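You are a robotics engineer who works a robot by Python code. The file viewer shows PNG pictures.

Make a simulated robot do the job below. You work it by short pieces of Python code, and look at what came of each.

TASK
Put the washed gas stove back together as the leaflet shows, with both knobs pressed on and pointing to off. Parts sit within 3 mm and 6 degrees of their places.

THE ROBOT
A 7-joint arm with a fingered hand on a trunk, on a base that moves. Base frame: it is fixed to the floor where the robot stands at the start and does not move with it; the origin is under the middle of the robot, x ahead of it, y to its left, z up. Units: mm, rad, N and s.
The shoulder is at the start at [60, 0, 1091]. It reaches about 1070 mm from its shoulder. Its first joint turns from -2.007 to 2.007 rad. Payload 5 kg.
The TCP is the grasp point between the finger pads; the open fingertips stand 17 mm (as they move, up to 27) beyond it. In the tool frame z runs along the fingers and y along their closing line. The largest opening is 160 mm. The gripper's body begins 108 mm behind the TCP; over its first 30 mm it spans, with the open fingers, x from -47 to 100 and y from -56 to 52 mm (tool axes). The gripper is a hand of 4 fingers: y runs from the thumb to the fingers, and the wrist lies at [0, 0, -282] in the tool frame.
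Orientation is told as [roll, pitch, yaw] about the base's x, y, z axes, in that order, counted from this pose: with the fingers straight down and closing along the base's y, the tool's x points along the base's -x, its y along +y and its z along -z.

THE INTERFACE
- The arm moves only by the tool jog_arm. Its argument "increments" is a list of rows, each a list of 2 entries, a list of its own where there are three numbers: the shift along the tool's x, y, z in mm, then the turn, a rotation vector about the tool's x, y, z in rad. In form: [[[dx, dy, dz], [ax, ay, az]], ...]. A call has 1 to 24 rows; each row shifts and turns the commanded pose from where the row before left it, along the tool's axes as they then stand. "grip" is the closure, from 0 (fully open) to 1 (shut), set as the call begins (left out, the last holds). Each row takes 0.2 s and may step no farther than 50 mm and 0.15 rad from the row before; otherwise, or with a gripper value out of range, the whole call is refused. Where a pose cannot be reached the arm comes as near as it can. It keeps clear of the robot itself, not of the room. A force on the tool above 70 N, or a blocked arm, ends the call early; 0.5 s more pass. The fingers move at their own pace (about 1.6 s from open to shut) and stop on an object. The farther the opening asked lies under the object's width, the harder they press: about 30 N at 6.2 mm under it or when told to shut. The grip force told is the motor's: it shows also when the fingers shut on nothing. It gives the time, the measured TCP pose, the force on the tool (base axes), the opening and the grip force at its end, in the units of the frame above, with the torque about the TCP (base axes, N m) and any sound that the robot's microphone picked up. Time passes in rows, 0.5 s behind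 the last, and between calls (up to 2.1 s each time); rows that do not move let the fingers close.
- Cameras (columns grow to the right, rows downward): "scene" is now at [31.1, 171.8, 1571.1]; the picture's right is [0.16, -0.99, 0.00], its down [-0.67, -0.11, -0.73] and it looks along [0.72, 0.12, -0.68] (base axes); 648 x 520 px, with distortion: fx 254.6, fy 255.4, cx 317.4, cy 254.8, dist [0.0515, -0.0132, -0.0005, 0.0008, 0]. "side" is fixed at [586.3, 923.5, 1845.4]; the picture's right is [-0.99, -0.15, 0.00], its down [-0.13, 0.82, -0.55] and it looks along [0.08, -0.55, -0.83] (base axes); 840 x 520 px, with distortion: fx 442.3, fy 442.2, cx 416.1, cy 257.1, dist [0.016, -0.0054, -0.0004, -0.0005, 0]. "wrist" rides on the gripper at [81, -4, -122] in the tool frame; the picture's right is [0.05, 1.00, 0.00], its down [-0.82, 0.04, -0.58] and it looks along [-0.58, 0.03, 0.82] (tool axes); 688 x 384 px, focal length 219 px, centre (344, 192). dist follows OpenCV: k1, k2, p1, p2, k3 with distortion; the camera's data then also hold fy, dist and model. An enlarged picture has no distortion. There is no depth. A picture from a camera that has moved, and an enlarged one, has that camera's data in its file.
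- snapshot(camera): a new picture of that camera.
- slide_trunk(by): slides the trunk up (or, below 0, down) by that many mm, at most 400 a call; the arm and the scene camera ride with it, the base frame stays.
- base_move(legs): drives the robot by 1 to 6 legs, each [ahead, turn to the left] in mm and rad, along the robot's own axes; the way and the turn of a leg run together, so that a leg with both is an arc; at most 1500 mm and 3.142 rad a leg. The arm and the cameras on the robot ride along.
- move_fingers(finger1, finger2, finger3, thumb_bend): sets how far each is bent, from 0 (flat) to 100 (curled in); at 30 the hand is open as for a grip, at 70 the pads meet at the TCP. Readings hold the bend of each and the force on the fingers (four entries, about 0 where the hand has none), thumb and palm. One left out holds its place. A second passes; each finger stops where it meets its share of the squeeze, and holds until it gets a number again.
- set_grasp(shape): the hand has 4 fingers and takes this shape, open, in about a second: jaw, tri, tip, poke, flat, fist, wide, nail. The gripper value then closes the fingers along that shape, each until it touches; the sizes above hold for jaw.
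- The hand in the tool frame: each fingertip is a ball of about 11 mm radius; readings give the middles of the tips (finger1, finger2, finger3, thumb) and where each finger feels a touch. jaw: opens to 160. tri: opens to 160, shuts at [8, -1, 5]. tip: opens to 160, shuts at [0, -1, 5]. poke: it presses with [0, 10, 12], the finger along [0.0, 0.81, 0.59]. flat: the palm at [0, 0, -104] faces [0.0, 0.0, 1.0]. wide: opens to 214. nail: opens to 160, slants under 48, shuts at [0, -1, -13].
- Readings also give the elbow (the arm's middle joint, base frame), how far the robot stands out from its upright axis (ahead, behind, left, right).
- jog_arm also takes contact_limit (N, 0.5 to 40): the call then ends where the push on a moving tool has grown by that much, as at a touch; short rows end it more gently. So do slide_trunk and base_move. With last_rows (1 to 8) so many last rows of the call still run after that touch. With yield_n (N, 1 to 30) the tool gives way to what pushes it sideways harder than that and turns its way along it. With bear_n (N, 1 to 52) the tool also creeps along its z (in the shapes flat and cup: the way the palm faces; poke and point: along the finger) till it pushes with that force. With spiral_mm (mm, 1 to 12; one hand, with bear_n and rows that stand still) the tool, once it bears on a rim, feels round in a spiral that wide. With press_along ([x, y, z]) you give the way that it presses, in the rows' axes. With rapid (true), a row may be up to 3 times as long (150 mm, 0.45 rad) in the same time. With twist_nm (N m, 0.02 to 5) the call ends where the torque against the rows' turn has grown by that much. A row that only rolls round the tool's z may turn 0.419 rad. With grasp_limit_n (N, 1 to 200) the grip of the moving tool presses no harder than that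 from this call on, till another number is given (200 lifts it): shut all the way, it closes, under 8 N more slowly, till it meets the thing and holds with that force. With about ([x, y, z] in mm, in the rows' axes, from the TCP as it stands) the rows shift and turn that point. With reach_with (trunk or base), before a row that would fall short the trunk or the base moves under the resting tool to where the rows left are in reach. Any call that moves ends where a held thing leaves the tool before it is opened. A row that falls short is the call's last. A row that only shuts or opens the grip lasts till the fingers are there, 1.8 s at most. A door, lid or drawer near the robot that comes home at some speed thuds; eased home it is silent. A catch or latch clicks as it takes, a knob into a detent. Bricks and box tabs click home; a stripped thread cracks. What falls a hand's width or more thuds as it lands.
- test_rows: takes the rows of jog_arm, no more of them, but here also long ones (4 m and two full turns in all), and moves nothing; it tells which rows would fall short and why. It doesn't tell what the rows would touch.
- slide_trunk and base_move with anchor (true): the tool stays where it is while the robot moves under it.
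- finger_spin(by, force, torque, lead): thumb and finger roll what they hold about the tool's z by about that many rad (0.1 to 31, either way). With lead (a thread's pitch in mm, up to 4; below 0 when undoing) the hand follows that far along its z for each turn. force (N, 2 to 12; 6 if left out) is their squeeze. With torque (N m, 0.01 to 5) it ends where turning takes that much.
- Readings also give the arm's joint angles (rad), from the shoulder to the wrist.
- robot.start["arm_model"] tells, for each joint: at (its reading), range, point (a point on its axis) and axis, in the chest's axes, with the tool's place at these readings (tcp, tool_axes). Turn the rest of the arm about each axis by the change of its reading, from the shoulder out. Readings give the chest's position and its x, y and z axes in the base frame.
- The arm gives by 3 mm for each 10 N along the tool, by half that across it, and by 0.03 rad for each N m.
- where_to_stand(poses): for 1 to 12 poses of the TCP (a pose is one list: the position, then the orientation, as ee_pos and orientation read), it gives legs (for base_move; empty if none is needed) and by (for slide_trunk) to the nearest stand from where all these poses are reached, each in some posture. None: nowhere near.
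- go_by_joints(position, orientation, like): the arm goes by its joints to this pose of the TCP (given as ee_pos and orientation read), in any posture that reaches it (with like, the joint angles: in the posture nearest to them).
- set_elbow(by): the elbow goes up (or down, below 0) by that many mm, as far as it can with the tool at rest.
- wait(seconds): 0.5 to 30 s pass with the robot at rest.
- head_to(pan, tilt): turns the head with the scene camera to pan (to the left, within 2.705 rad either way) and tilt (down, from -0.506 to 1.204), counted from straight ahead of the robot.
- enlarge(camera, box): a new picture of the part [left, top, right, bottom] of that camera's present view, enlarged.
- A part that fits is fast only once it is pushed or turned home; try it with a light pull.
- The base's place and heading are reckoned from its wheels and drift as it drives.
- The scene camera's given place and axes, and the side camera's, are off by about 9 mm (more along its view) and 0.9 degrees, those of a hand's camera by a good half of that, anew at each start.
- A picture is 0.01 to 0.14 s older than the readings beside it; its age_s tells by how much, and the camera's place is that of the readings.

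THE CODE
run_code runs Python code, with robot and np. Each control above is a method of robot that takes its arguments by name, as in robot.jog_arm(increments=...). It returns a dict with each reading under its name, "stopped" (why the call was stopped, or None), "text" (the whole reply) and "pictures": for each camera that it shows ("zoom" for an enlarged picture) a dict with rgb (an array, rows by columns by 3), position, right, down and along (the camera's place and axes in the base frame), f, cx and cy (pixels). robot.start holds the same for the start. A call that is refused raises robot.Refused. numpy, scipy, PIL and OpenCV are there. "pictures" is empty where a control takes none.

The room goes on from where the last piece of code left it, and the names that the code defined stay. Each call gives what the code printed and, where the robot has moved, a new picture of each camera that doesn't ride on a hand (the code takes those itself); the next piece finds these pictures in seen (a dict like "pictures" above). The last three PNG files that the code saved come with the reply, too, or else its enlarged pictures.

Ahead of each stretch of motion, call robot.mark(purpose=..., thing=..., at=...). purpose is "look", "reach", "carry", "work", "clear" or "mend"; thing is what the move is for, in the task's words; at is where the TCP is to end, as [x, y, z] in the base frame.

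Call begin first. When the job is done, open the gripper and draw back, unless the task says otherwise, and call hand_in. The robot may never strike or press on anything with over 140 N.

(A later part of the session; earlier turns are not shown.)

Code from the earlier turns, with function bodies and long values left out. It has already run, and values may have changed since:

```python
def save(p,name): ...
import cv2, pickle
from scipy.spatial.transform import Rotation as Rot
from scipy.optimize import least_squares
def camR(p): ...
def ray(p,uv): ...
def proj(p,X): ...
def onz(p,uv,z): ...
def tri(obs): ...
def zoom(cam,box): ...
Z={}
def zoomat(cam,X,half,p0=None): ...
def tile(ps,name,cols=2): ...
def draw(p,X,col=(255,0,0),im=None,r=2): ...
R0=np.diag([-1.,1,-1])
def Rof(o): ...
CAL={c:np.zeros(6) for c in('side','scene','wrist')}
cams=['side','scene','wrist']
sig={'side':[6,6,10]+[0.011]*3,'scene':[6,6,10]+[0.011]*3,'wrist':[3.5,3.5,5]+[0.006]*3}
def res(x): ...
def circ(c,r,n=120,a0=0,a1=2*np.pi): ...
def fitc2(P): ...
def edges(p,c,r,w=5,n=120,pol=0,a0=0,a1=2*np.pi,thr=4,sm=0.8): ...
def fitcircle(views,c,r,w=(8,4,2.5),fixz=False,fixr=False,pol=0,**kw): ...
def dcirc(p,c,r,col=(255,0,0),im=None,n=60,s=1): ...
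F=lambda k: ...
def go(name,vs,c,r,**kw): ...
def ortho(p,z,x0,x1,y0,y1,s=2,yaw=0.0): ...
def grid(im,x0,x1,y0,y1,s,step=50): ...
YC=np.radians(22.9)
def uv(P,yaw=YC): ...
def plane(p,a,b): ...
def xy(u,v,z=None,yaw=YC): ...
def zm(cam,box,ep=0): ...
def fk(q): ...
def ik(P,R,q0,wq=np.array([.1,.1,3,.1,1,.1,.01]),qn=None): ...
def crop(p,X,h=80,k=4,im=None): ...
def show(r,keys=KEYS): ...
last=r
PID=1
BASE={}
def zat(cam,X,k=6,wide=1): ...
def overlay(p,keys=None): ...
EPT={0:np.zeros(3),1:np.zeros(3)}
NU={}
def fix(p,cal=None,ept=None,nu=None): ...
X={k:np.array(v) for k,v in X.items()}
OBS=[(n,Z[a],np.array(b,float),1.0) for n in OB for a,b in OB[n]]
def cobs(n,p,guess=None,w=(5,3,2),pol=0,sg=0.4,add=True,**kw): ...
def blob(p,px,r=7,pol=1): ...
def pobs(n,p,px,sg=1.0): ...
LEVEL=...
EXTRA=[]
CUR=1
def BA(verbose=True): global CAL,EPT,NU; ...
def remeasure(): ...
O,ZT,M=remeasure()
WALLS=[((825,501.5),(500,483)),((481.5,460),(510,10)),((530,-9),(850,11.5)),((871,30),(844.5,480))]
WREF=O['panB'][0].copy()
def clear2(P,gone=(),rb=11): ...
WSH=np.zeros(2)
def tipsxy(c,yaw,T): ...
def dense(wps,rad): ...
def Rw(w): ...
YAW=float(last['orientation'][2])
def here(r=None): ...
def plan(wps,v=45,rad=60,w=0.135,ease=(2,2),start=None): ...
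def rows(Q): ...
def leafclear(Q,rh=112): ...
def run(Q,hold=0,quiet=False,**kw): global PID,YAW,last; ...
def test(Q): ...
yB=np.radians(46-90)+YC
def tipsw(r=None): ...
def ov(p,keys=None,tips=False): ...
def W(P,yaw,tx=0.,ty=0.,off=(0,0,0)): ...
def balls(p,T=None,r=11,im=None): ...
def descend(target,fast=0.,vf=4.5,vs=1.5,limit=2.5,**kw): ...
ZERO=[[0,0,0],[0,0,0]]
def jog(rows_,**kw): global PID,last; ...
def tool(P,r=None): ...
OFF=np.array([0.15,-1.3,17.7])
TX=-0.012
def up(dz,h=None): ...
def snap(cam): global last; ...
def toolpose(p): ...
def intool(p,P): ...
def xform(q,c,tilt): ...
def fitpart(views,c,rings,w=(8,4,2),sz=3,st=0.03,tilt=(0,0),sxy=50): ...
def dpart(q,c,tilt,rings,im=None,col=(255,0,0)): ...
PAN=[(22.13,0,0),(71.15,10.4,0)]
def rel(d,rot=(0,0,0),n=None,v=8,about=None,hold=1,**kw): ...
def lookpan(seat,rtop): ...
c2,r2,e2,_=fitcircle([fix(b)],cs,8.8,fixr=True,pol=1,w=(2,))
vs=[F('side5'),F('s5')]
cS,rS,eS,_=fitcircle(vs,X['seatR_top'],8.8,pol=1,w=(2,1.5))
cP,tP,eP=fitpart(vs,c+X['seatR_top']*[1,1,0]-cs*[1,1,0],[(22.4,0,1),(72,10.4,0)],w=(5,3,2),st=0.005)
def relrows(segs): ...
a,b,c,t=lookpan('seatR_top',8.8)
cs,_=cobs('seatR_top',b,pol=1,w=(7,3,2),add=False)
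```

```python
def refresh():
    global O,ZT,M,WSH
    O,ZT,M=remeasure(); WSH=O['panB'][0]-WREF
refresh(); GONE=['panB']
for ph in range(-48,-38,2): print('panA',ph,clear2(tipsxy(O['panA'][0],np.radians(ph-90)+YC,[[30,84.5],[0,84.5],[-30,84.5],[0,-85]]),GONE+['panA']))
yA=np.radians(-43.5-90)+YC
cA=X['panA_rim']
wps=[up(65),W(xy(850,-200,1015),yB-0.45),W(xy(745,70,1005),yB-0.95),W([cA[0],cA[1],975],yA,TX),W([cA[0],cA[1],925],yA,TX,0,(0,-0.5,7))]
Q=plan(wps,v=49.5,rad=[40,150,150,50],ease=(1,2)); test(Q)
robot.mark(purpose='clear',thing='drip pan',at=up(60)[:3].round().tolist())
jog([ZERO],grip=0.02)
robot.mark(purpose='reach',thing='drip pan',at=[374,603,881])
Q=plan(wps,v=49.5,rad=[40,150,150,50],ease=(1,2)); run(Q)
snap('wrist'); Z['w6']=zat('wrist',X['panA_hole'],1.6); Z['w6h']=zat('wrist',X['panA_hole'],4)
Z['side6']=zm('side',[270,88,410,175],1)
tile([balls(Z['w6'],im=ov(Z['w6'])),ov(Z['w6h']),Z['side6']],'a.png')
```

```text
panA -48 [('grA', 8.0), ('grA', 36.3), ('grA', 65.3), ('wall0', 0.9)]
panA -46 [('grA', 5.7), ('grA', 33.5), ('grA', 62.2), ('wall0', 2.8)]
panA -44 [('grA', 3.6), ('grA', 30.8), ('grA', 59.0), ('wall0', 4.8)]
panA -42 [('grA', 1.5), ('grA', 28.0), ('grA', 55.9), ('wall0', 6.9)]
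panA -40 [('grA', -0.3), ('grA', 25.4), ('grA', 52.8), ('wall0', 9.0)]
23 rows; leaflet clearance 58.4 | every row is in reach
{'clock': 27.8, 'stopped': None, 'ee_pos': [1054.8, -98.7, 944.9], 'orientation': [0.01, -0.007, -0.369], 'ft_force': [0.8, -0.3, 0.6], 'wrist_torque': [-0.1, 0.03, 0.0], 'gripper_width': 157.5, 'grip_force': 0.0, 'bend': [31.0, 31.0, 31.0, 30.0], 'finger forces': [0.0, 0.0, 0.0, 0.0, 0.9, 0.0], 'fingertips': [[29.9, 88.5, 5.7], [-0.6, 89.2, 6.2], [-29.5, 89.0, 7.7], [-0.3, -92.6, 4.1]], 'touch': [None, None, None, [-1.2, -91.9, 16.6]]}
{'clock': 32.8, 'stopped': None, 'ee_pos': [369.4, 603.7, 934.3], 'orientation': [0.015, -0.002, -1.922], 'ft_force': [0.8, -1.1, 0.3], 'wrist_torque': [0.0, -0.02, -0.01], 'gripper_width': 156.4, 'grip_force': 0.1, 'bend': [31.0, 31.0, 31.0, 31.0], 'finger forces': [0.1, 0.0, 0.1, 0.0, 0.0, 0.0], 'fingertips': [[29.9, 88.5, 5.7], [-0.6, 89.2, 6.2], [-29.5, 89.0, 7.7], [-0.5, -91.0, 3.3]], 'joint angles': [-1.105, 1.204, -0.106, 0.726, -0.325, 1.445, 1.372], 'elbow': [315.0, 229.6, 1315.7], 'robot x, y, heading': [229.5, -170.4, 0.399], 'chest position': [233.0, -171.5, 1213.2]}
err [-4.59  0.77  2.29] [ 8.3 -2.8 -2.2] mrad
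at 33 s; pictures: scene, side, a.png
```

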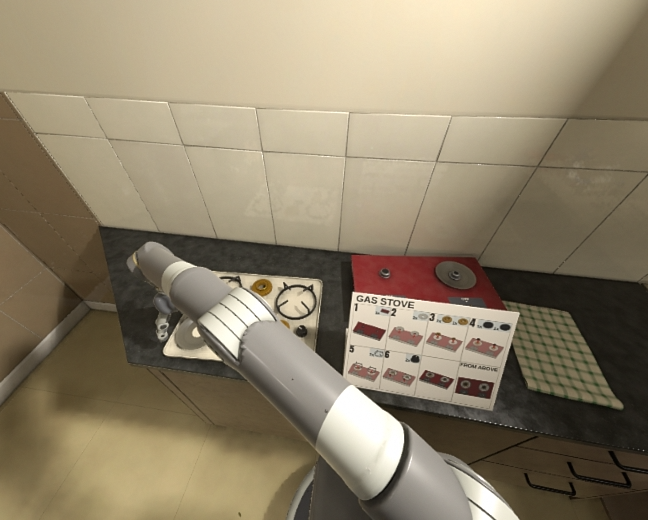

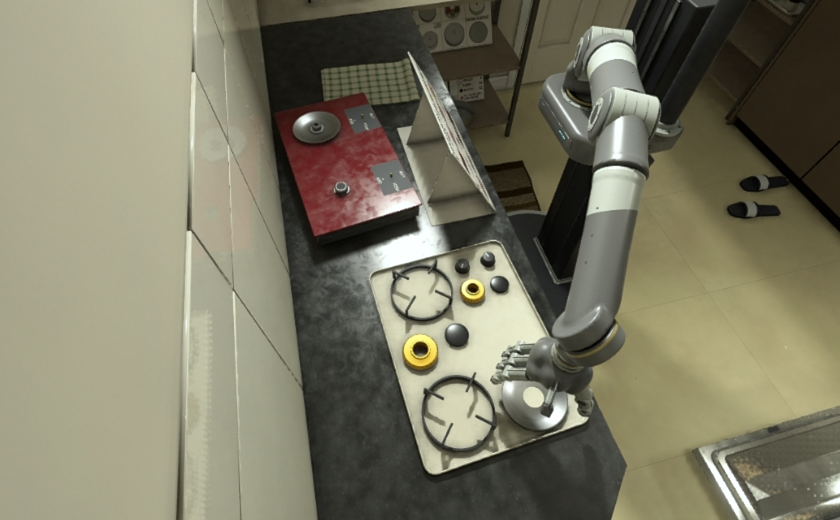

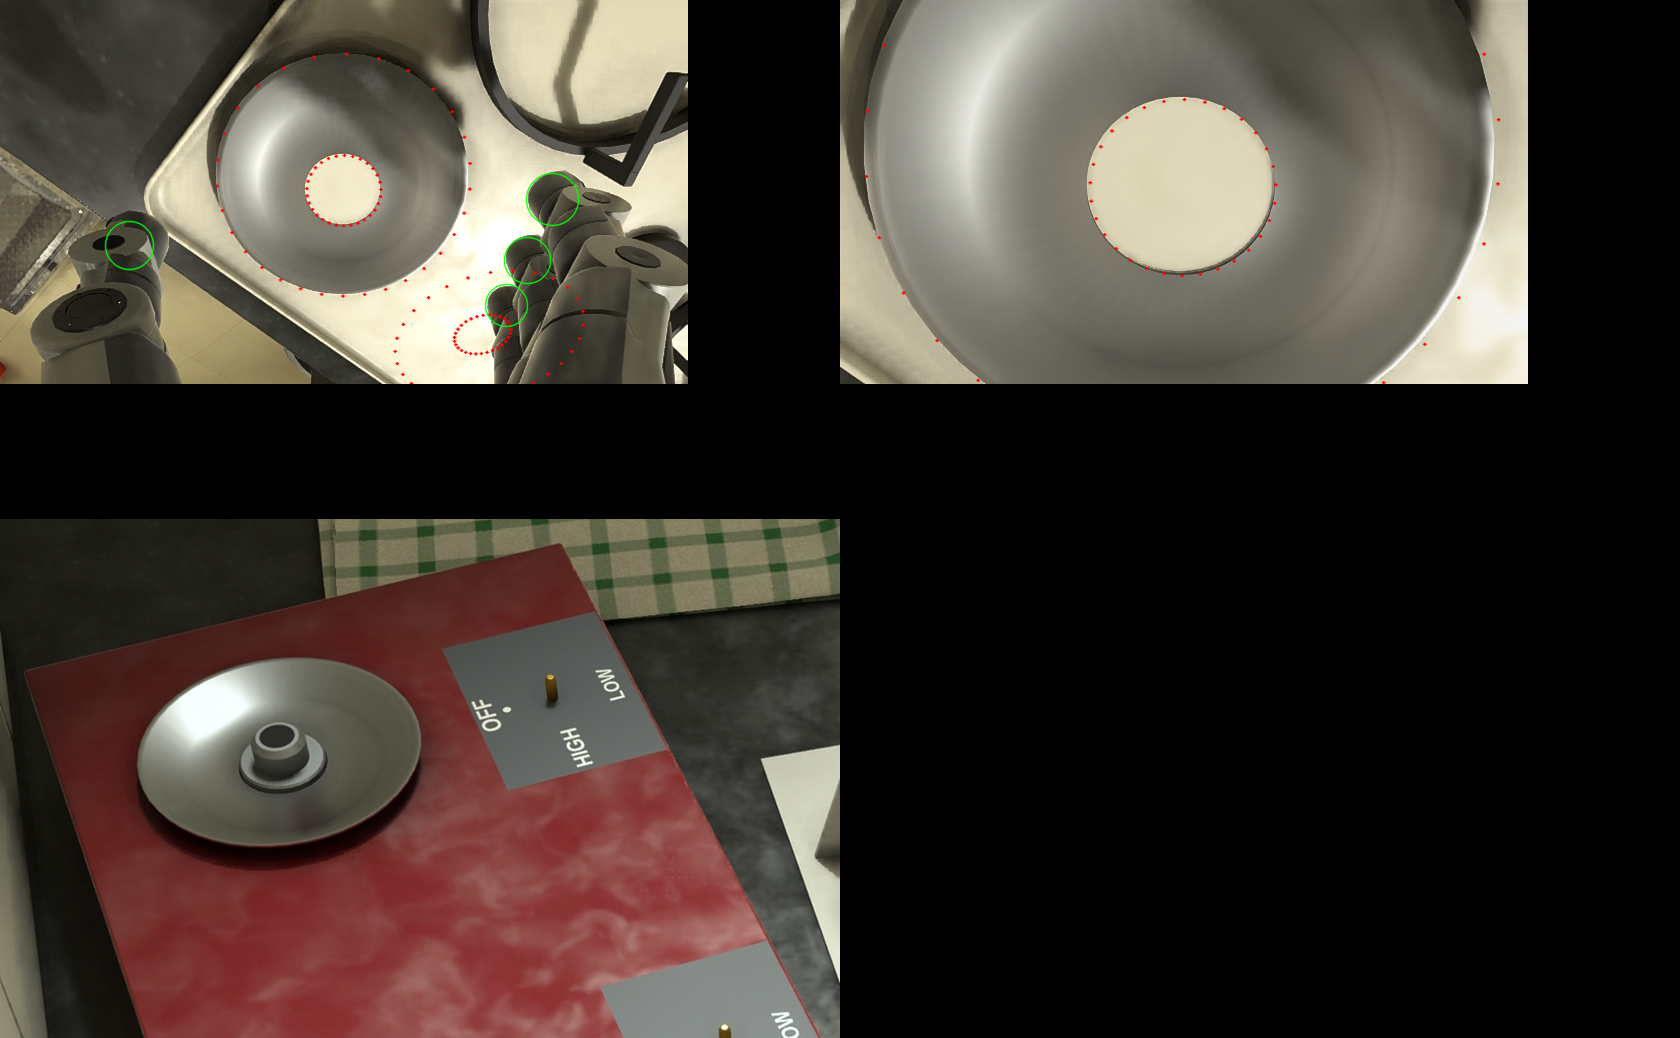

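```python
cobs('panA_hole',Z['w6h'],w=(6,3,2),sg=0.7,pol=-1)
cobs('panA_rim',Z['w6'],w=(4,3,2),sg=0.5)
# pose readings are noisier than first assumed
import inspect
src_sig=[0.7]*3+[0.002]*3
def BA(verbose=True):
    global CAL,EPT,NU
    names=sorted({o[0] for o in OBS}); eps=[e for e in EPT if e!=CUR]
    nus=sorted({(o[1]['cam'],o[1]['pid']) for o in OBS if o[1]['cam']!='side'})
    views={id(o[1]):o[1] for o in OBS}
    grp={k:[o for o in OBS if id(o[1])==k] for k in views}
    pre={k:(np.array([names.index(o[0]) for o in g]),np.array([o[2] for o in g]),np.array([o[3] for o in g])) for k,g in grp.items()}
    def unpack(x):
        cal={c:x[6*i:6*i+6] for i,c in enumerate(cams)}; k=18
        ept={e:x[k+3*i:k+3*i+3] for i,e in enumerate(eps)}; ept[CUR]=np.zeros(3); k+=3*len(eps)
        nu={n:x[k+6*i:k+6*i+6] for i,n in enumerate(nus)}; k+=6*len(nus)
        return cal,ept,nu,x[k:].reshape(-1,3)
    def f(x):
        cal,ept,nu,P=unpack(x); r=[]
        for k,p in views.items():
            i,px,sg=pre[k]; r.append(((proj(fix(p,cal,ept,nu),P[i])-px)/sg[:,None]).ravel())
        for c in cams: r.append(cal[c]/sig[c])
        for e in eps: r.append(ept[e]/[6,6,0.008])
        for n in nus: r.append(nu[n]/(src_sig if n[0]=='wrist' else [0.5]*3+[0.001]*3))
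        for L in LEVEL:
            z=np.array([P[names.index(n),2] for n in L if n in names]); r.append((z-z.mean())/0.3)
        for fn in EXTRA: r.append(np.atleast_1d(fn(dict(zip(names,P)),cal)))
        return np.concatenate(r)
    x0=np.concatenate([CAL[c] for c in cams]+[EPT[e] for e in eps]+[NU.get(n,np.zeros(6)) for n in nus]+[X[n] for n in names])
    sc=np.r_[np.tile([1,1,1,.001,.001,.001],3),np.tile([1,1,.001],len(eps)),np.tile([1,1,1,.001,.001,.001],len(nus)),np.ones(3*len(names))]
    s=least_squares(f,x0,loss='soft_l1',f_scale=2,x_scale=sc,max_nfev=15)
    CAL,EPT,NU,P=unpack(s.x)
    cov=np.linalg.pinv(s.jac.T@s.jac); sd=np.sqrt(np.diag(cov))[-3*len(names):].reshape(-1,3)
    for n,p in zip(names,P): X[n]=p.copy()
    for c in cams: print(c,CAL[c][:3],np.degrees(CAL[c][3:]))
    print({e:(EPT[e][:2],np.degrees(EPT[e][2]).round(2)) for e in eps},'cost',round(s.cost,1),len(s.fun))
    for n,s_ in zip(names,sd):
        if verbose is True or n in verbose: print('%-10s'%n,X[n],'sd',s_,[round(float(np.linalg.norm(proj(fix(o[1]),X[n])[0]-o[2])),1) for o in OBS if o[0]==n])
BA(['panA_rim','panA_hole','seatR_top','seatL_top'])
print({k:(v[:3],(v[3:]*1000).round(1)) for k,v in NU.items()})
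o,Rt=toolpose(Z['w6']); print(o,Rot.from_matrix(Rt@R0.T).as_euler('xyz')*1000)
```

```text
panA_hole  wrist [372.87 604.36 863.34] d=44.50 res 0.13 n=119 off [-0.56  1.16]
panA_rim   wrist [372.76 604.54 873.77] d=142.44 res 0.15 n=117 off [-0.85  1.46]
side [-3.14  0.31 -3.82] [ 0.12 -0.07  0.03]
scene [2.29 2.36 3.88] [ 0.89 -0.12 -0.1 ]
wrist [ 2.57  2.54 -7.66] [ 0.23 -0.19  0.26]
{0: (array([ 0.71, -4.9 ]), np.float64(0.21))} cost 33.2 299
panA_hole  [373.31 603.98 863.35] sd [0.74 0.71 0.8 ] [0.3, 0.2, 0.2, 0.3]
panA_rim   [373.42 603.91 873.73] sd [0.74 0.71 0.79] [0.3, 0.1, 0.2, 0.4]
seatL_top  [917.72 135.3  946.47] sd [0.62 0.69 1.  ] [0.2, 0.3, 0.1, 0.2]
seatR_top  [1054.59  -97.31  946.46] sd [0.8  0.84 1.08] [0.0, 0.2, 0.1, 0.2, 0.2, 0.1]
{('scene', 0): (array([ 0.15, -0.04, -0.14]), array([0.1, 0.2, 0.2])), ('scene', 1): (array([-0.15, -0.04,  0.12]), array([-0.1, -0.2, -0.2])), ('wrist', 0): (array([-0.33, -0.  , -0.1 ]), array([1. , 1.3, 0.6])), ('wrist', 1): (array([0.45, 0.03, 0.22]), array([-0.2, -2.5, -0.2])), ('wrist', 2): (array([-0.01,  0.14, -0.01]), array([0.2, 0.1, 0.1])), ('wrist', 3): (array([0.06, 0.2 , 0.02]), array([ 0.2, -0. ,  0.1])), ('wrist', 6): (array([-0.05, -0.16,  0.01]), array([-0.3,  0.1, -0.1])), ('wrist', 7): (array([-0.77,  0.05, -0.35]), array([ 0.1,  1.1, -0.1])), ('wrist', 8): (array([ 0.45, -0.03,  0.26]), array([-0.1, -0.6,  0.1])), ('wrist', 11): (array([ 0.05, -0.27,  0.11]), array([-0.4,  0. ,  0.1]))}
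[372.04 604.75 934.29] [   15.01    -1.42 -1922.35]
at 33 s; pictures: none, as the robot has not moved
```

```python
def here(r=None):
    p=BASE.get('wrist')
    if r is None and p is not None and p['pid']==PID: o,R=toolpose(p)
    else: r=r or last; o,R=np.array(r['ee_pos']),Rof(r['orientation'])
    y=Rot.from_matrix(R@R0.T).as_euler('xyz')[2]; y+=2*np.pi*round((YAW-y)/(2*np.pi))
    l=Rot.from_matrix(R@Rof([0,0,y]).T).as_rotvec()
    return np.r_[o,y,l[:2]]
def tipsw(r=None):
    h=here(); return h[:3]+np.array(last['fingertips'])@Rw(h).T
refresh()
cA=X['panA_rim']; yA=np.radians(-44.3-90)+YC
Q=plan([W([cA[0],cA[1],888],yA,TX,0,(0,-0.5,7))],v=20,ease=(1,1)); run(Q,grip=0.075,hold=1)
snap('wrist'); Z['w7']=zat('wrist',X['panA_hole'],1.5)
cc,_=cobs('panA_rim',Z['w7'],w=(5,3,2),add=False); print('tool',intool(Z['w7'],cc), here()-Q[-1])
print(clear2(tipsw(),GONE))
tile([balls(Z['w7'],im=ov(Z['w7']))],'a.png',1)
```

```text
{'clock': 34.1, 'stopped': None, 'ee_pos': [373.8, 601.6, 895.3], 'orientation': [0.008, 0.0, -1.949], 'ft_force': [-0.6, 0.1, -1.0], 'wrist_torque': [-0.02, 0.04, 0.01], 'gripper_width': 149.5, 'grip_force': 0.0, 'bend': [34.0, 33.0, 33.0, 32.0], 'finger forces': [0.1, 0.0, 0.0, 0.0, 0.1, 0.1], 'fingertips': [[29.9, 83.0, 6.8], [0.0, 84.8, 7.5], [-29.8, 85.3, 7.5], [0.4, -84.5, 4.2]], 'joint angles': [-1.096, 1.251, -0.099, 0.735, -0.295, 1.372, 1.419], 'elbow': [319.1, 232.6, 1299.0], 'robot x, y, heading': [229.6, -170.4, 0.399], 'chest position': [232.9, -171.6, 1213.2]}
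err [-0.01 -2.16  0.29] [-4.7  1.4  3.7] mrad
panA_rim   wrist [372.82 603.37 873.73] d=142.70 res 0.11 n=114 off [-0.6  -0.54]
tool [[ 0.3  -1.96 21.51]] [ 0.53 -1.36  0.26 -0.01  0.    0.  ]
[('grA', 5.4), ('panA', 3.1), ('panA', 8.9), ('panA', -0.2)]
at 34 s; pictures: scene, side, a.png
```

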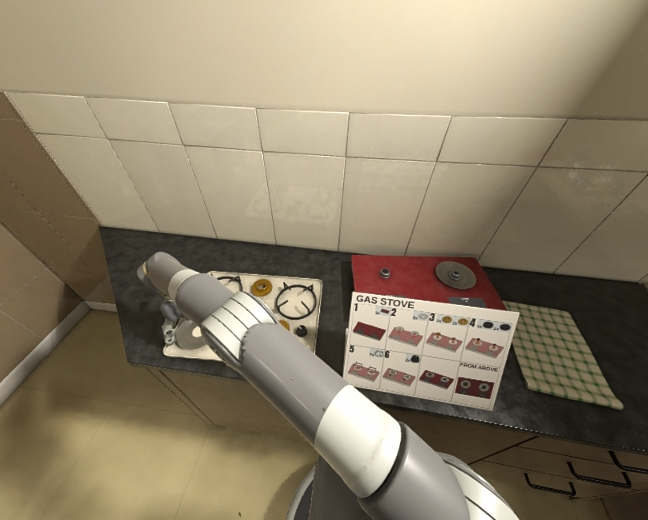

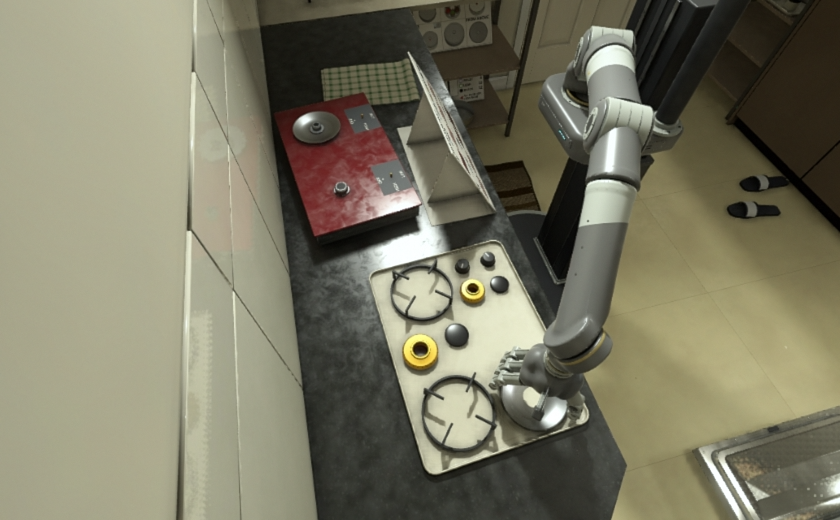

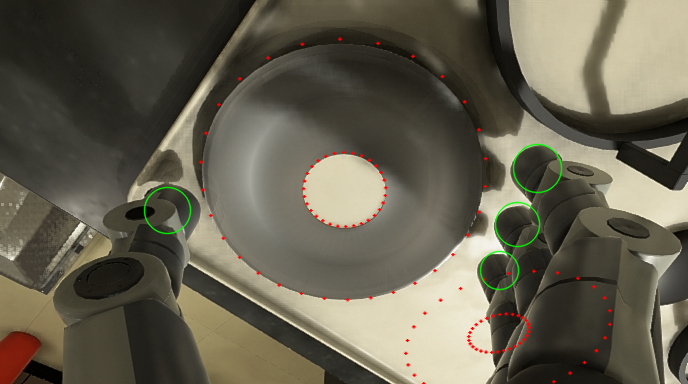

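```python
jog([[[0.3,-1.6,4],[-0.002,0,0]],[[0,0,4],[0,0,0]],[[0,0,3],[0,0,0]],[[0,0,2],[0,0,0]],[[0,0,1.8],[0,0,0]]],contact_limit=2.5)
snap('wrist'); Z['w7']=zat('wrist',X['panA_hole'],1.5)
cc,_=cobs('panA_rim',Z['w7'],w=(5,3,2),add=False); tt=intool(Z['w7'],cc)[0]; print('tool',tt)
if tt[2]<8.5:
    jog([ZERO,ZERO,ZERO],grip=1,grasp_limit_n=10)
    a,b,c,t=lookpan('',0); tile([dpart(fix(a),c,t,PAN)],'a.png',1)
```

```text
{'clock': 35.7, 'stopped': None, 'ee_pos': [371.6, 603.6, 880.6], 'orientation': [0.009, 0.007, -1.949], 'ft_force': [0.9, -0.1, 0.2], 'wrist_torque': [0.01, 0.06, 0.06], 'gripper_width': 148.4, 'grip_force': 0.1, 'bend': [33.0, 33.0, 33.0, 33.0], 'finger forces': [0.0, 0.0, 0.0, 0.0, 0.7, 0.1], 'fingertips': [[29.7, 85.2, 6.2], [0.0, 84.8, 7.5], [-30.0, 83.5, 5.5], [-0.1, -86.7, 4.9]], 'touch': [None, None, None, [0.3, -87.7, 15.6]]}
panA_rim   wrist [373.1  604.12 873.73] d=143.08 res 0.10 n=116 off [-0.32  0.21]
tool [-0.84  0.36  7.3 ]
{'clock': 37.2, 'stopped': None, 'ee_pos': [371.2, 603.2, 880.5], 'orientation': [0.008, 0.007, -1.95], 'ft_force': [-0.9, 0.2, 2.7], 'wrist_torque': [0.02, 0.1, 0.02], 'gripper_width': 131.6, 'grip_force': 9.6, 'bend': [38.0, 36.0, 39.0, 37.0], 'finger forces': [2.1, 1.7, 3.3, 0.1, 8.2, 0.0], 'fingertips': [[30.4, 74.0, 6.6], [-0.3, 78.3, 7.4], [-30.0, 72.2, 6.4], [0.3, -79.9, 4.0]], 'touch': [[25.0, 66.0, 7.3], [0.0, 68.7, 7.4], [-29.6, 67.5, 9.0], [-0.5, -73.8, 6.9]]}
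pan [372.52 604.65 863.99] [3.74 0.52] 0.12 tool [[-0.12 -0.24 16.98]] tcp [372.58 604.6  880.97]
at 37 s; pictures: scene, side, a.png
```

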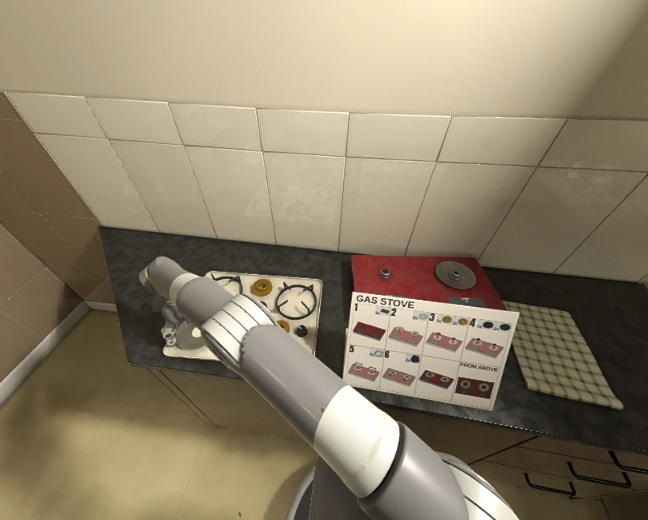

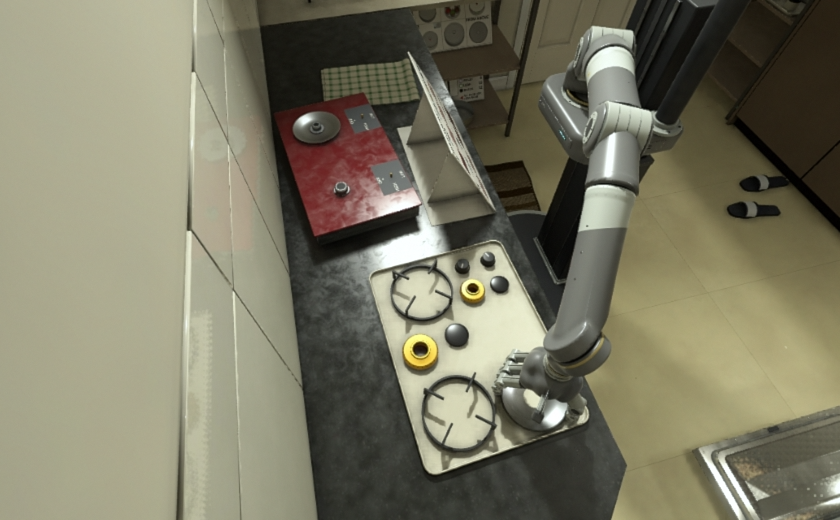

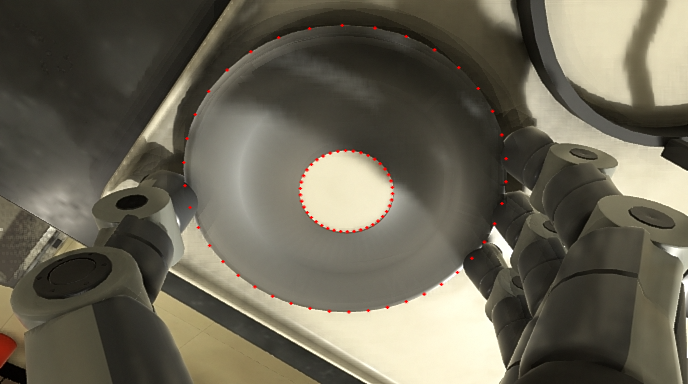

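```python
OFF=np.array([-0.1,-0.4,17.1]); sL=X['seatL_top']; yA=here()[3]
wps=[up(90),W(xy(790,70,985),yA,TX,0,OFF),W([sL[0],sL[1],990],yA,TX,0,OFF),W([sL[0],sL[1],955],yA,TX,0,OFF)]
Q=plan(wps,v=46,rad=[60,200,35],ease=(3,3)); test(Q)
robot.mark(purpose='carry',thing='drip pan',at=[918,135,945])
run(Q,hold=1)
a,b,c,t=lookpan('',0)
tile([dpart(fix(a),c,t,PAN),ov(b)],'a.png')
```

```text
21 rows; leaflet clearance 95.0 | every row is in reach
STOPPED stopped in row 4: the held thing left the tool; the commanded pose is now the measured one
{'clock': 38.3, 'stopped': 'stopped in row 4: the held thing left the tool; the commanded pose is now the measured one', 'ee_pos': [371.4, 605.7, 912.7], 'orientation': [0.017, 0.003, -1.95], 'ft_force': [-0.4, 0.4, 0.3], 'wrist_torque': [-0.07, -0.01, 0.01], 'gripper_width': 111.5, 'grip_force': 0.0, 'bend': [43.0, 40.0, 45.0, 42.0], 'finger forces': [0.0, 0.1, 0.0, 0.0, 0.0, 0.1], 'fingertips': [[29.6, 64.1, 6.0], [0.2, 69.7, 7.2], [-30.5, 60.4, 6.3], [-0.2, -68.3, 5.4]], 'joint angles': [-1.105, 1.216, -0.11, 0.749, -0.298, 1.391, 1.414], 'elbow': [317.3, 224.9, 1312.5], 'robot x, y, heading': [229.6, -170.4, 0.399], 'chest position': [230.1, -166.9, 1215.3]}
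err [-546.54  470.38  -59.4 ] [-1.7  0.9 -5.7] mrad
pan [373.09 603.13 897.83] [-19.56 -30.21] 0.26 tool [[-1.53  1.36 17.31]] tcp [372.36 602.27 916.12]
at 39 s; pictures: scene, side, a.png
```

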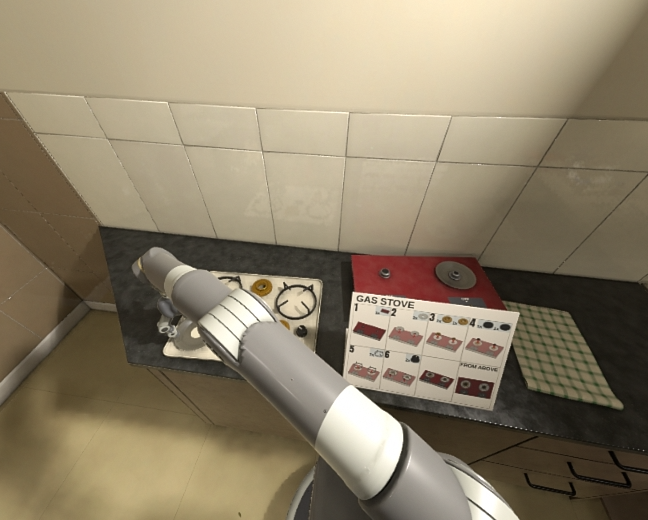

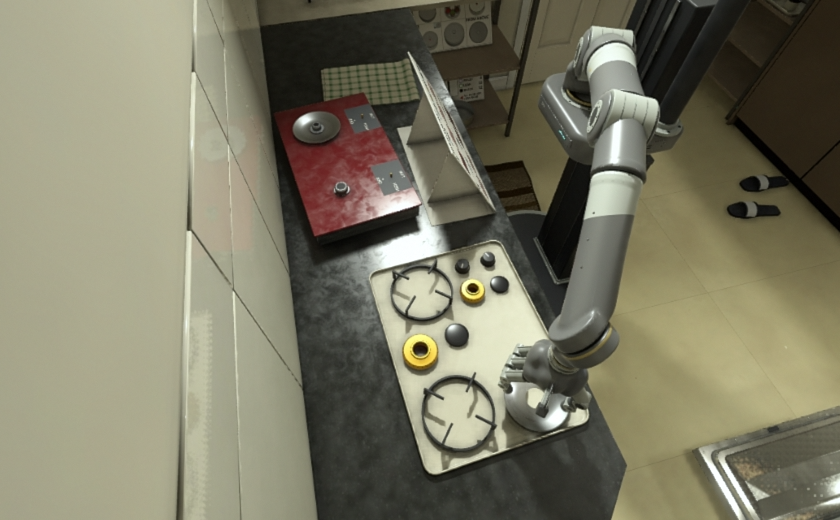

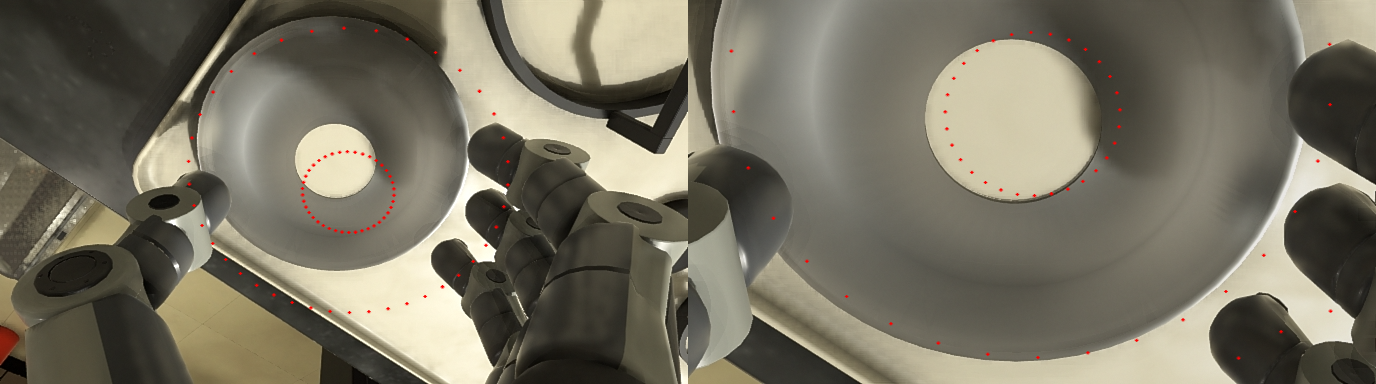

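```python
snap('wrist'); a=zat('wrist',X['panA_hole'],1.6); b=zat('wrist',X['panA_hole'],3.5)
g=onz(fix(Z.setdefault('tmp',b)),proj(fix(b),X['panA_hole'])[0]+[-18,6],863.4)[0]
c,t,e=fitpart([fix(a),fix(b)],g,[(22.13,0,0,0,2*np.pi,[1]),(71.15,10.4,0,0,2*np.pi,[0])],w=(10,5,2)); print(c,t*1000,e,c-X['panA_hole'])
Z['side8']=zm('side',[480,340,620,427],1)
print(here(),last['text'][-300:])
tile([dpart(fix(a),c,t,PAN),balls(Z['side8'],im=dpart(F('side8'),c,t,PAN))],'a.png')
th=tipsw()[3]
q=zat('wrist',th,4); q2=zat('wrist',tipsw()[0],4)
tile([balls(q),balls(q2),crop(F('side8'),th,80,4)],'b.png')
```

```text
[367.31 605.19 865.13] [8.3  8.03] 0.1 [-6.    1.21  1.78]
[372.26 602.99 915.81  -1.95   0.    -0.01] 0.399]
stands out: [524.0, 302.0, 750.0, 345.0]
chest position: [230.1, -166.9, 1215.3]
chest axes: [[0.9211, 0.3893, -0.0005], [-0.3893, 0.9211, -0.0037], [-0.001, 0.0036, 1.0]]
head pan, tilt: [0.166, 0.749]
stopped in row 4: the held thing left the tool; the commanded pose is now the measured one
at 42 s; pictures: a.png, b.png
```

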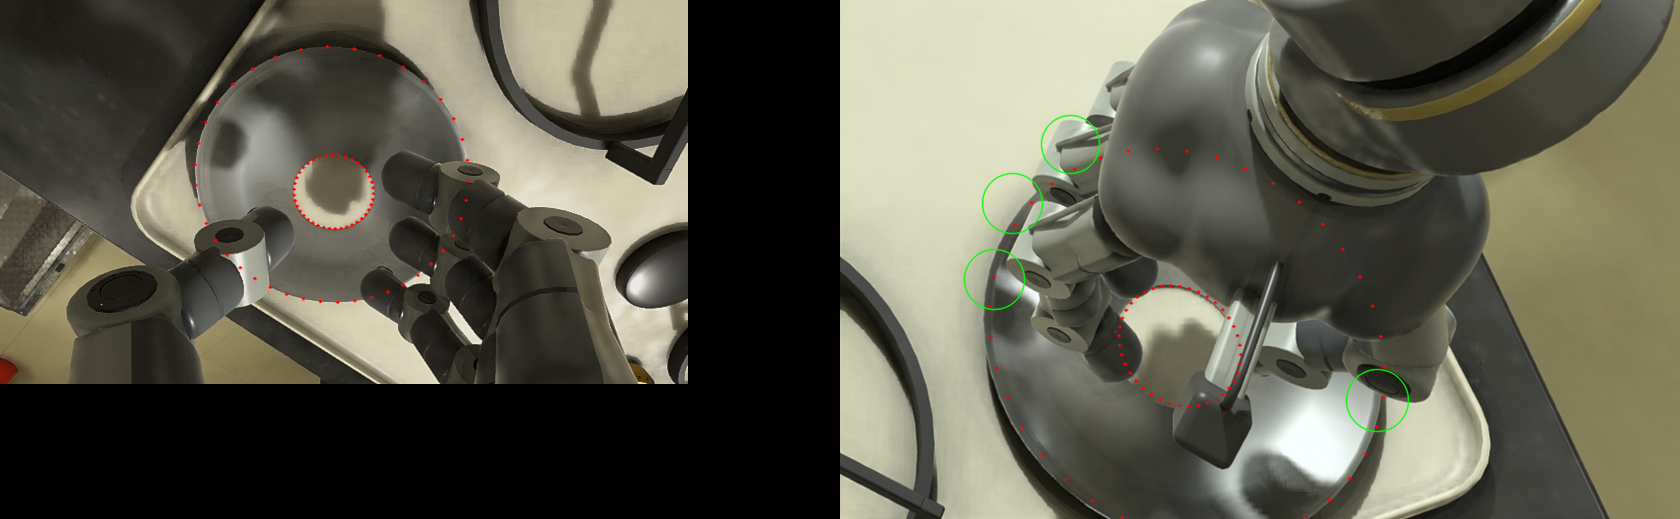

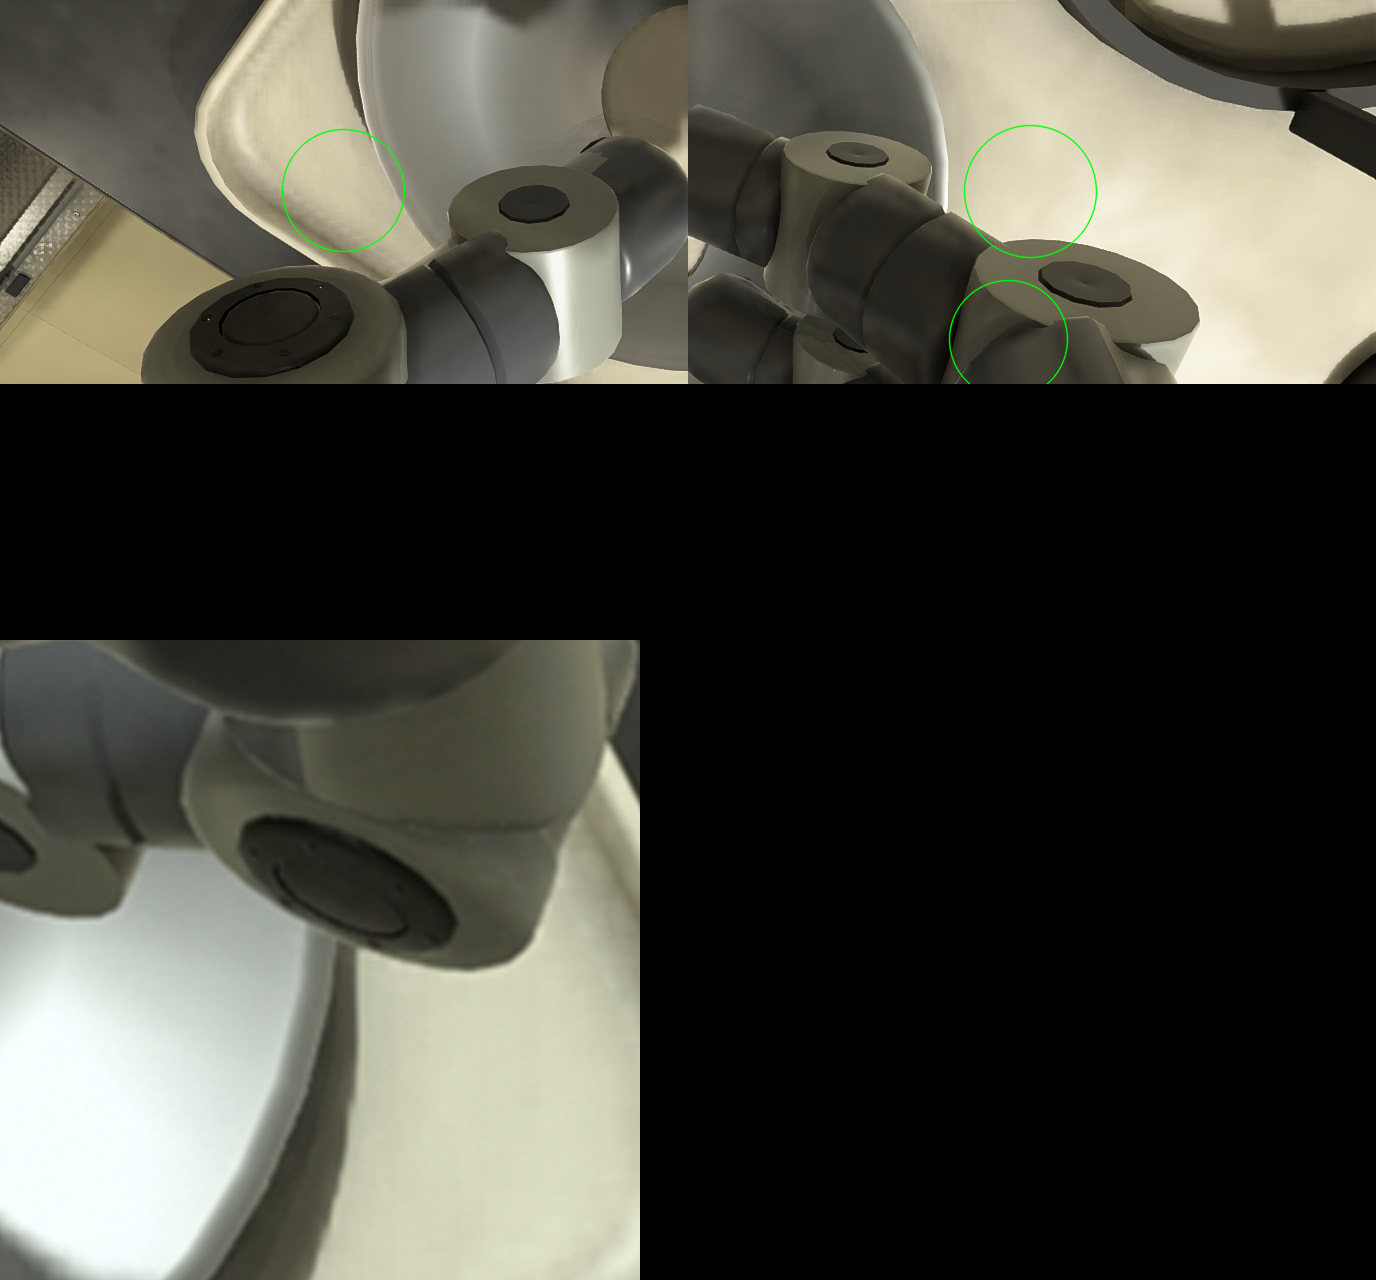

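```python
c2,t2,e2=fitpart([F('side8'),fix(a),fix(b)],c,[(22.13,0,0,0,2*np.pi,[2]),(71.15,10.4,0,0,2*np.pi,[1]),(72,10.4,0,np.radians(20),np.radians(170),[0])],w=(5,3,2)); print(c2,t2*1000,e2)
O['panA']=(c[:2].copy(),71.5)
for ph in range(-44,-26,2): print('panA',ph,clear2(tipsxy(O['panA'][0],np.radians(ph-90)+YC,[[30,85],[0,85],[-30,85],[0,-86]]),GONE+['panA']))
bb=(470,700,300,520)
im=ortho(fix(BASE['wrist']),ZT+10,*bb,4,YC); im0=ortho(F('w6'),ZT+10,*bb,4,YC)
for I in(im,im0):
  for (p_,q_) in WALLS:
    s=uv(WSH)[0]; cv2.line(I,(int((bb[3]-p_[1]-s[1])*4),int((bb[1]-p_[0]-s[0])*4)),(int((bb[3]-q_[1]-s[1])*4),int((bb[1]-q_[0]-s[0])*4)),(0,255,0),1)
tile([grid(im,*bb,4),grid(im0,*bb,4)],'a.png')
```

```text
[367.37 605.17 865.14] [13.5  21.39] 0.11
panA -44 [('grA', 7.4), ('grA', 34.1), ('grA', 61.9), ('wall0', 0.0)]
panA -42 [('grA', 5.5), ('grA', 31.4), ('grA', 58.8), ('wall0', 2.1)]
panA -40 [('grA', 3.7), ('grA', 28.7), ('grA', 55.7), ('wall0', 4.2)]
panA -38 [('grA', 2.1), ('grA', 26.2), ('grA', 52.5), ('wall0', 6.5)]
panA -36 [('grA', 0.7), ('grA', 23.7), ('grA', 49.4), ('wall0', 8.7)]
panA -34 [('grA', -0.5), ('grA', 21.3), ('grA', 46.3), ('wall1', 8.3)]
panA -32 [('grA', -1.6), ('grA', 19.0), ('grA', 43.2), ('wall1', 6.5)]
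panA -30 [('grA', -2.4), ('grA', 16.8), ('grA', 40.2), ('wall1', 4.8)]
panA -28 [('grA', -3.0), ('grA', 14.7), ('grA', 37.1), ('wall1', 3.2)]
at 42 s; pictures: a.png
```

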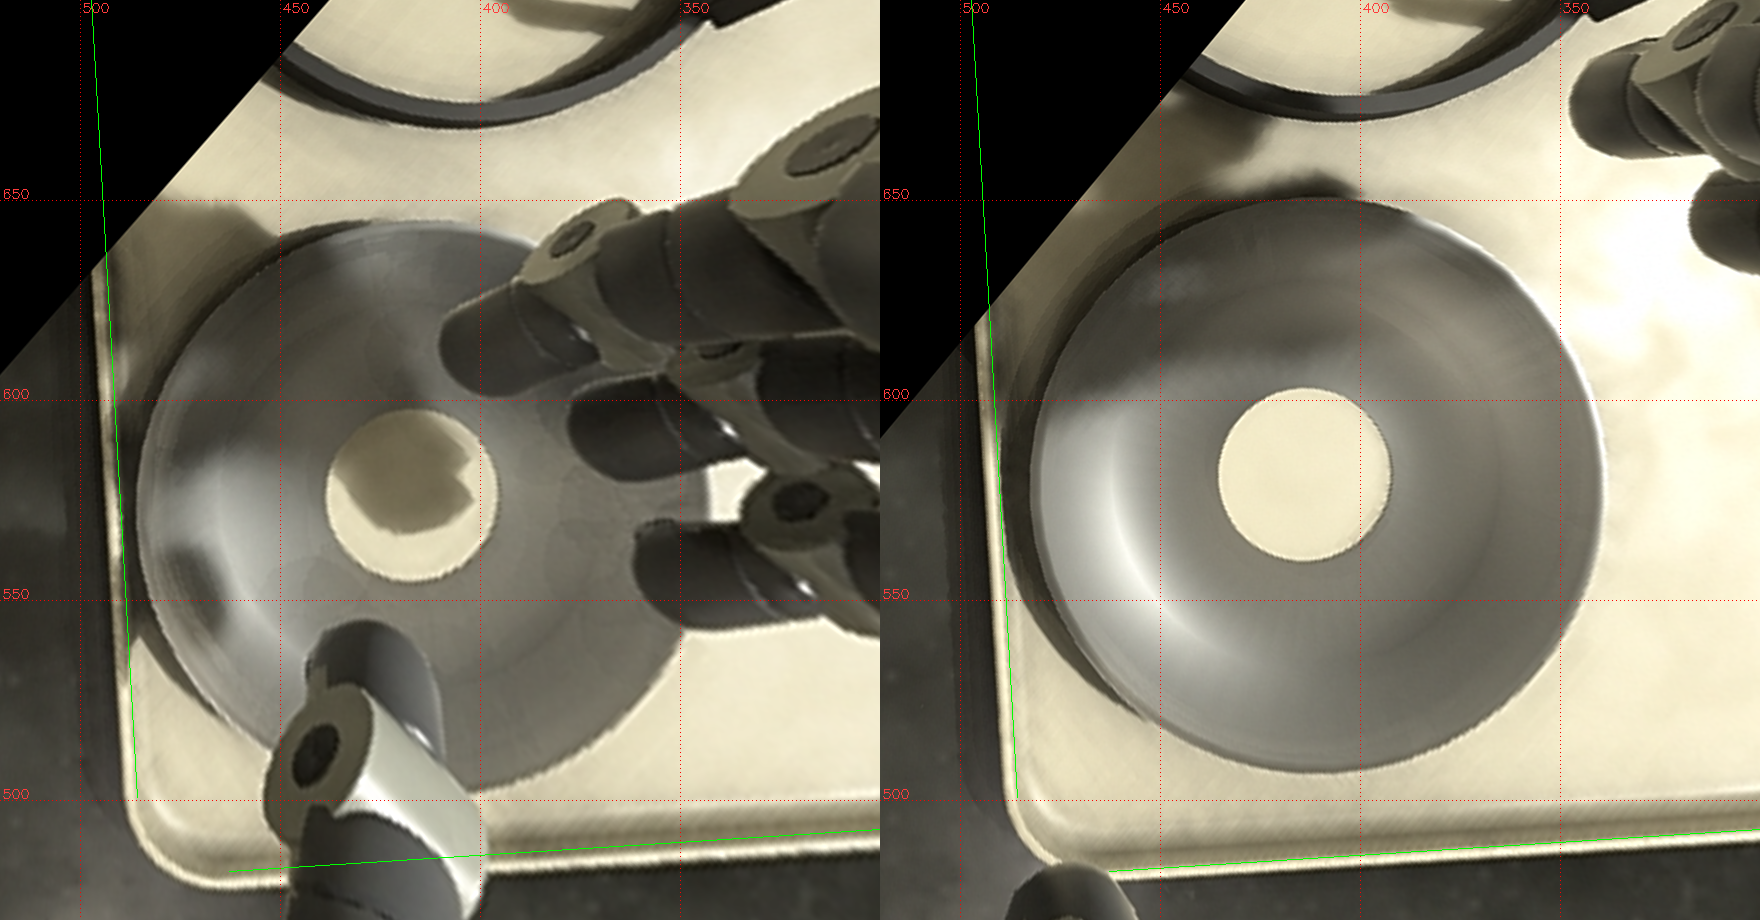

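```python
robot.mark(purpose='mend',thing='drip pan',at=[368,605,880])
cA=np.array([368.5,605.3]); yA=np.radians(-39.7-90)+YC; TX=-0.02
s=here(); tgt=W([cA[0],cA[1],890],yA,TX,0,(0,-0.5,7))
Q=s+(tgt-s)*np.linspace(0,1,7)[:,None]; run(Q,grip=0.07,hold=1)
print(last['chest axes'])
snap('wrist'); a=zat('wrist',X['panA_hole'],1.6); b=zat('wrist',X['panA_hole'],3.5)
c,t,e=fitpart([fix(a),fix(b)],np.r_[cA,863.4],[(22.13,0,0,0,2*np.pi,[1]),(71.15,10.4,0,0,2*np.pi,[0])],w=(10,5,2)); print(c,t*1000,e,'tool',intool(a,c+[0,0,10.4]),here())
tile([balls(a,im=dpart(fix(a),c,t,PAN))],'a.png',1)
```

```text
{'clock': 44.2, 'stopped': None, 'ee_pos': [369.2, 605.7, 896.9], 'orientation': [0.024, -0.001, -1.864], 'ft_force': [0.0, -0.4, 0.1], 'wrist_torque': [-0.02, 0.0, -0.02], 'gripper_width': 148.3, 'grip_force': 0.0, 'bend': [33.0, 33.0, 33.0, 33.0], 'finger forces': [0.0, 0.0, 0.0, 0.0, 0.0, 0.0], 'fingertips': [[30.3, 83.8, 6.2], [-0.1, 85.2, 5.3], [-30.0, 85.4, 7.0], [-0.3, -87.0, 4.3]], 'joint angles': [-1.107, 1.267, -0.101, 0.696, -0.318, 1.4, 1.34], 'elbow': [317.4, 232.5, 1289.7], 'robot x, y, heading': [229.6, -170.4, 0.399], 'chest position': [232.6, -171.5, 1213.0]}
err [ 0.36  0.5  -0.11] [ 0.  -2.1 -3.5] mrad
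[[0.9211, 0.3893, -0.0001], [-0.3893, 0.9211, -0.0005], [-0.0001, 0.0005, 1.0]]
[366.82 605.61 864.63] [4.69 4.85] 0.11 tool [[-1.52 -2.2  21.98]] [368.94 606.57 897.04  -1.86  -0.01  -0.02]
at 44 s; pictures: scene, side, a.png
```

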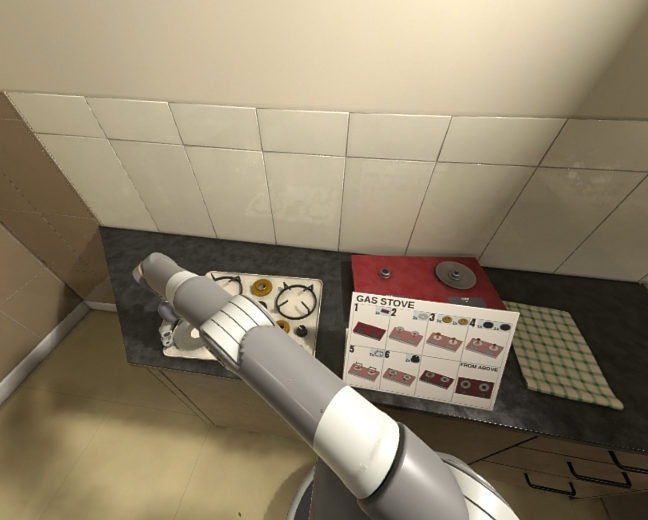

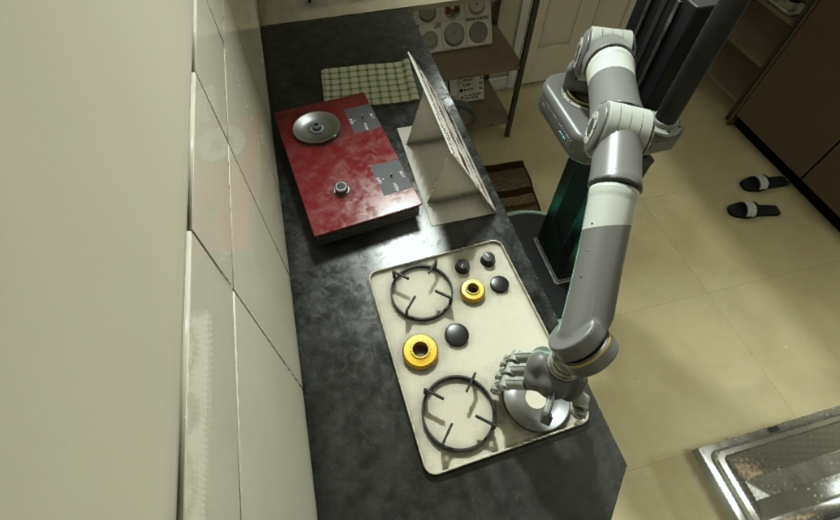

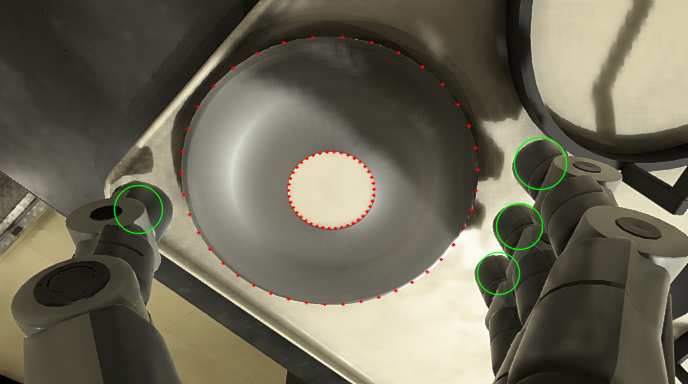

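```python
jog([[[-1.2,-1.0,4],[0.004,0,0]],[[0,0,4],[0,0,0]],[[0,0,3.5],[0,0,0]],[[0,0,2],[0,0,0]]]+[[[0,0,1.2],[0,0,0]]]*4,contact_limit=5)
snap('wrist'); a=zat('wrist',X['panA_hole'],1.6); b=zat('wrist',X['panA_hole'],3.5)
c,t,e=fitpart([fix(a),fix(b)],c,[(22.13,0,0,0,2*np.pi,[1]),(71.15,10.4,0,0,2*np.pi,[0])],w=(10,5,2)); tt=intool(a,c+[0,0,10.4])[0]; print(c,t*1000,e,'tool',tt,here())
if tt[2]<7.5:
    jog([ZERO]*5,grip=1,grasp_limit_n=6)
    a,b,c,t=lookpan('',0)
Z['side9']=zm('side',[520,360,620,440],1)
tile([dpart(fix(a),c,t,PAN),Z['side9']],'a.png')
```

```text
{'clock': 46.0, 'stopped': None, 'ee_pos': [367.5, 603.9, 879.8], 'orientation': [0.01, 0.004, -1.866], 'ft_force': [0.6, -1.1, 3.4], 'wrist_torque': [0.07, 0.24, 0.07], 'gripper_width': 148.3, 'grip_force': 0.1, 'bend': [33.0, 33.0, 33.0, 33.0], 'finger forces': [0.1, 0.0, 0.1, 0.1, 2.5, 0.0], 'fingertips': [[30.3, 83.8, 6.2], [-0.1, 85.2, 5.3], [-30.0, 85.4, 7.0], [-0.3, -87.0, 4.3]], 'touch': [None, None, None, [-1.6, -91.2, 15.5]]}
[368.1  605.38 864.74] [5.02 2.36] 0.11 tool [-0.04 -1.13  5.56] [369.13 605.08 880.71  -1.87   0.    -0.01]
{'clock': 47.5, 'stopped': None, 'ee_pos': [369.3, 603.0, 880.0], 'orientation': [0.015, 0.005, -1.867], 'ft_force': [2.3, -1.2, 4.2], 'wrist_torque': [0.02, 0.03, 0.0], 'gripper_width': 128.8, 'grip_force': 3.4, 'bend': [41.0, 36.0, 40.0, 36.0], 'finger forces': [1.9, 0.1, 2.5, 0.0, 3.6, 0.0], 'fingertips': [[29.9, 70.4, 6.0], [-0.2, 79.8, 5.8], [-29.5, 69.6, 5.3], [-0.5, -85.3, 4.0]], 'touch': [[25.5, 67.8, 11.8], None, [-29.3, 67.1, 10.2], [-0.1, -80.9, 10.0]]}
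pan [366.79 605.45 864.37] [2.91 1.55] 0.14 tool [[-0.13 -3.81 16.07]] tcp [370.22 604.44 880.49]
at 47 s; pictures: scene, side, a.png
```

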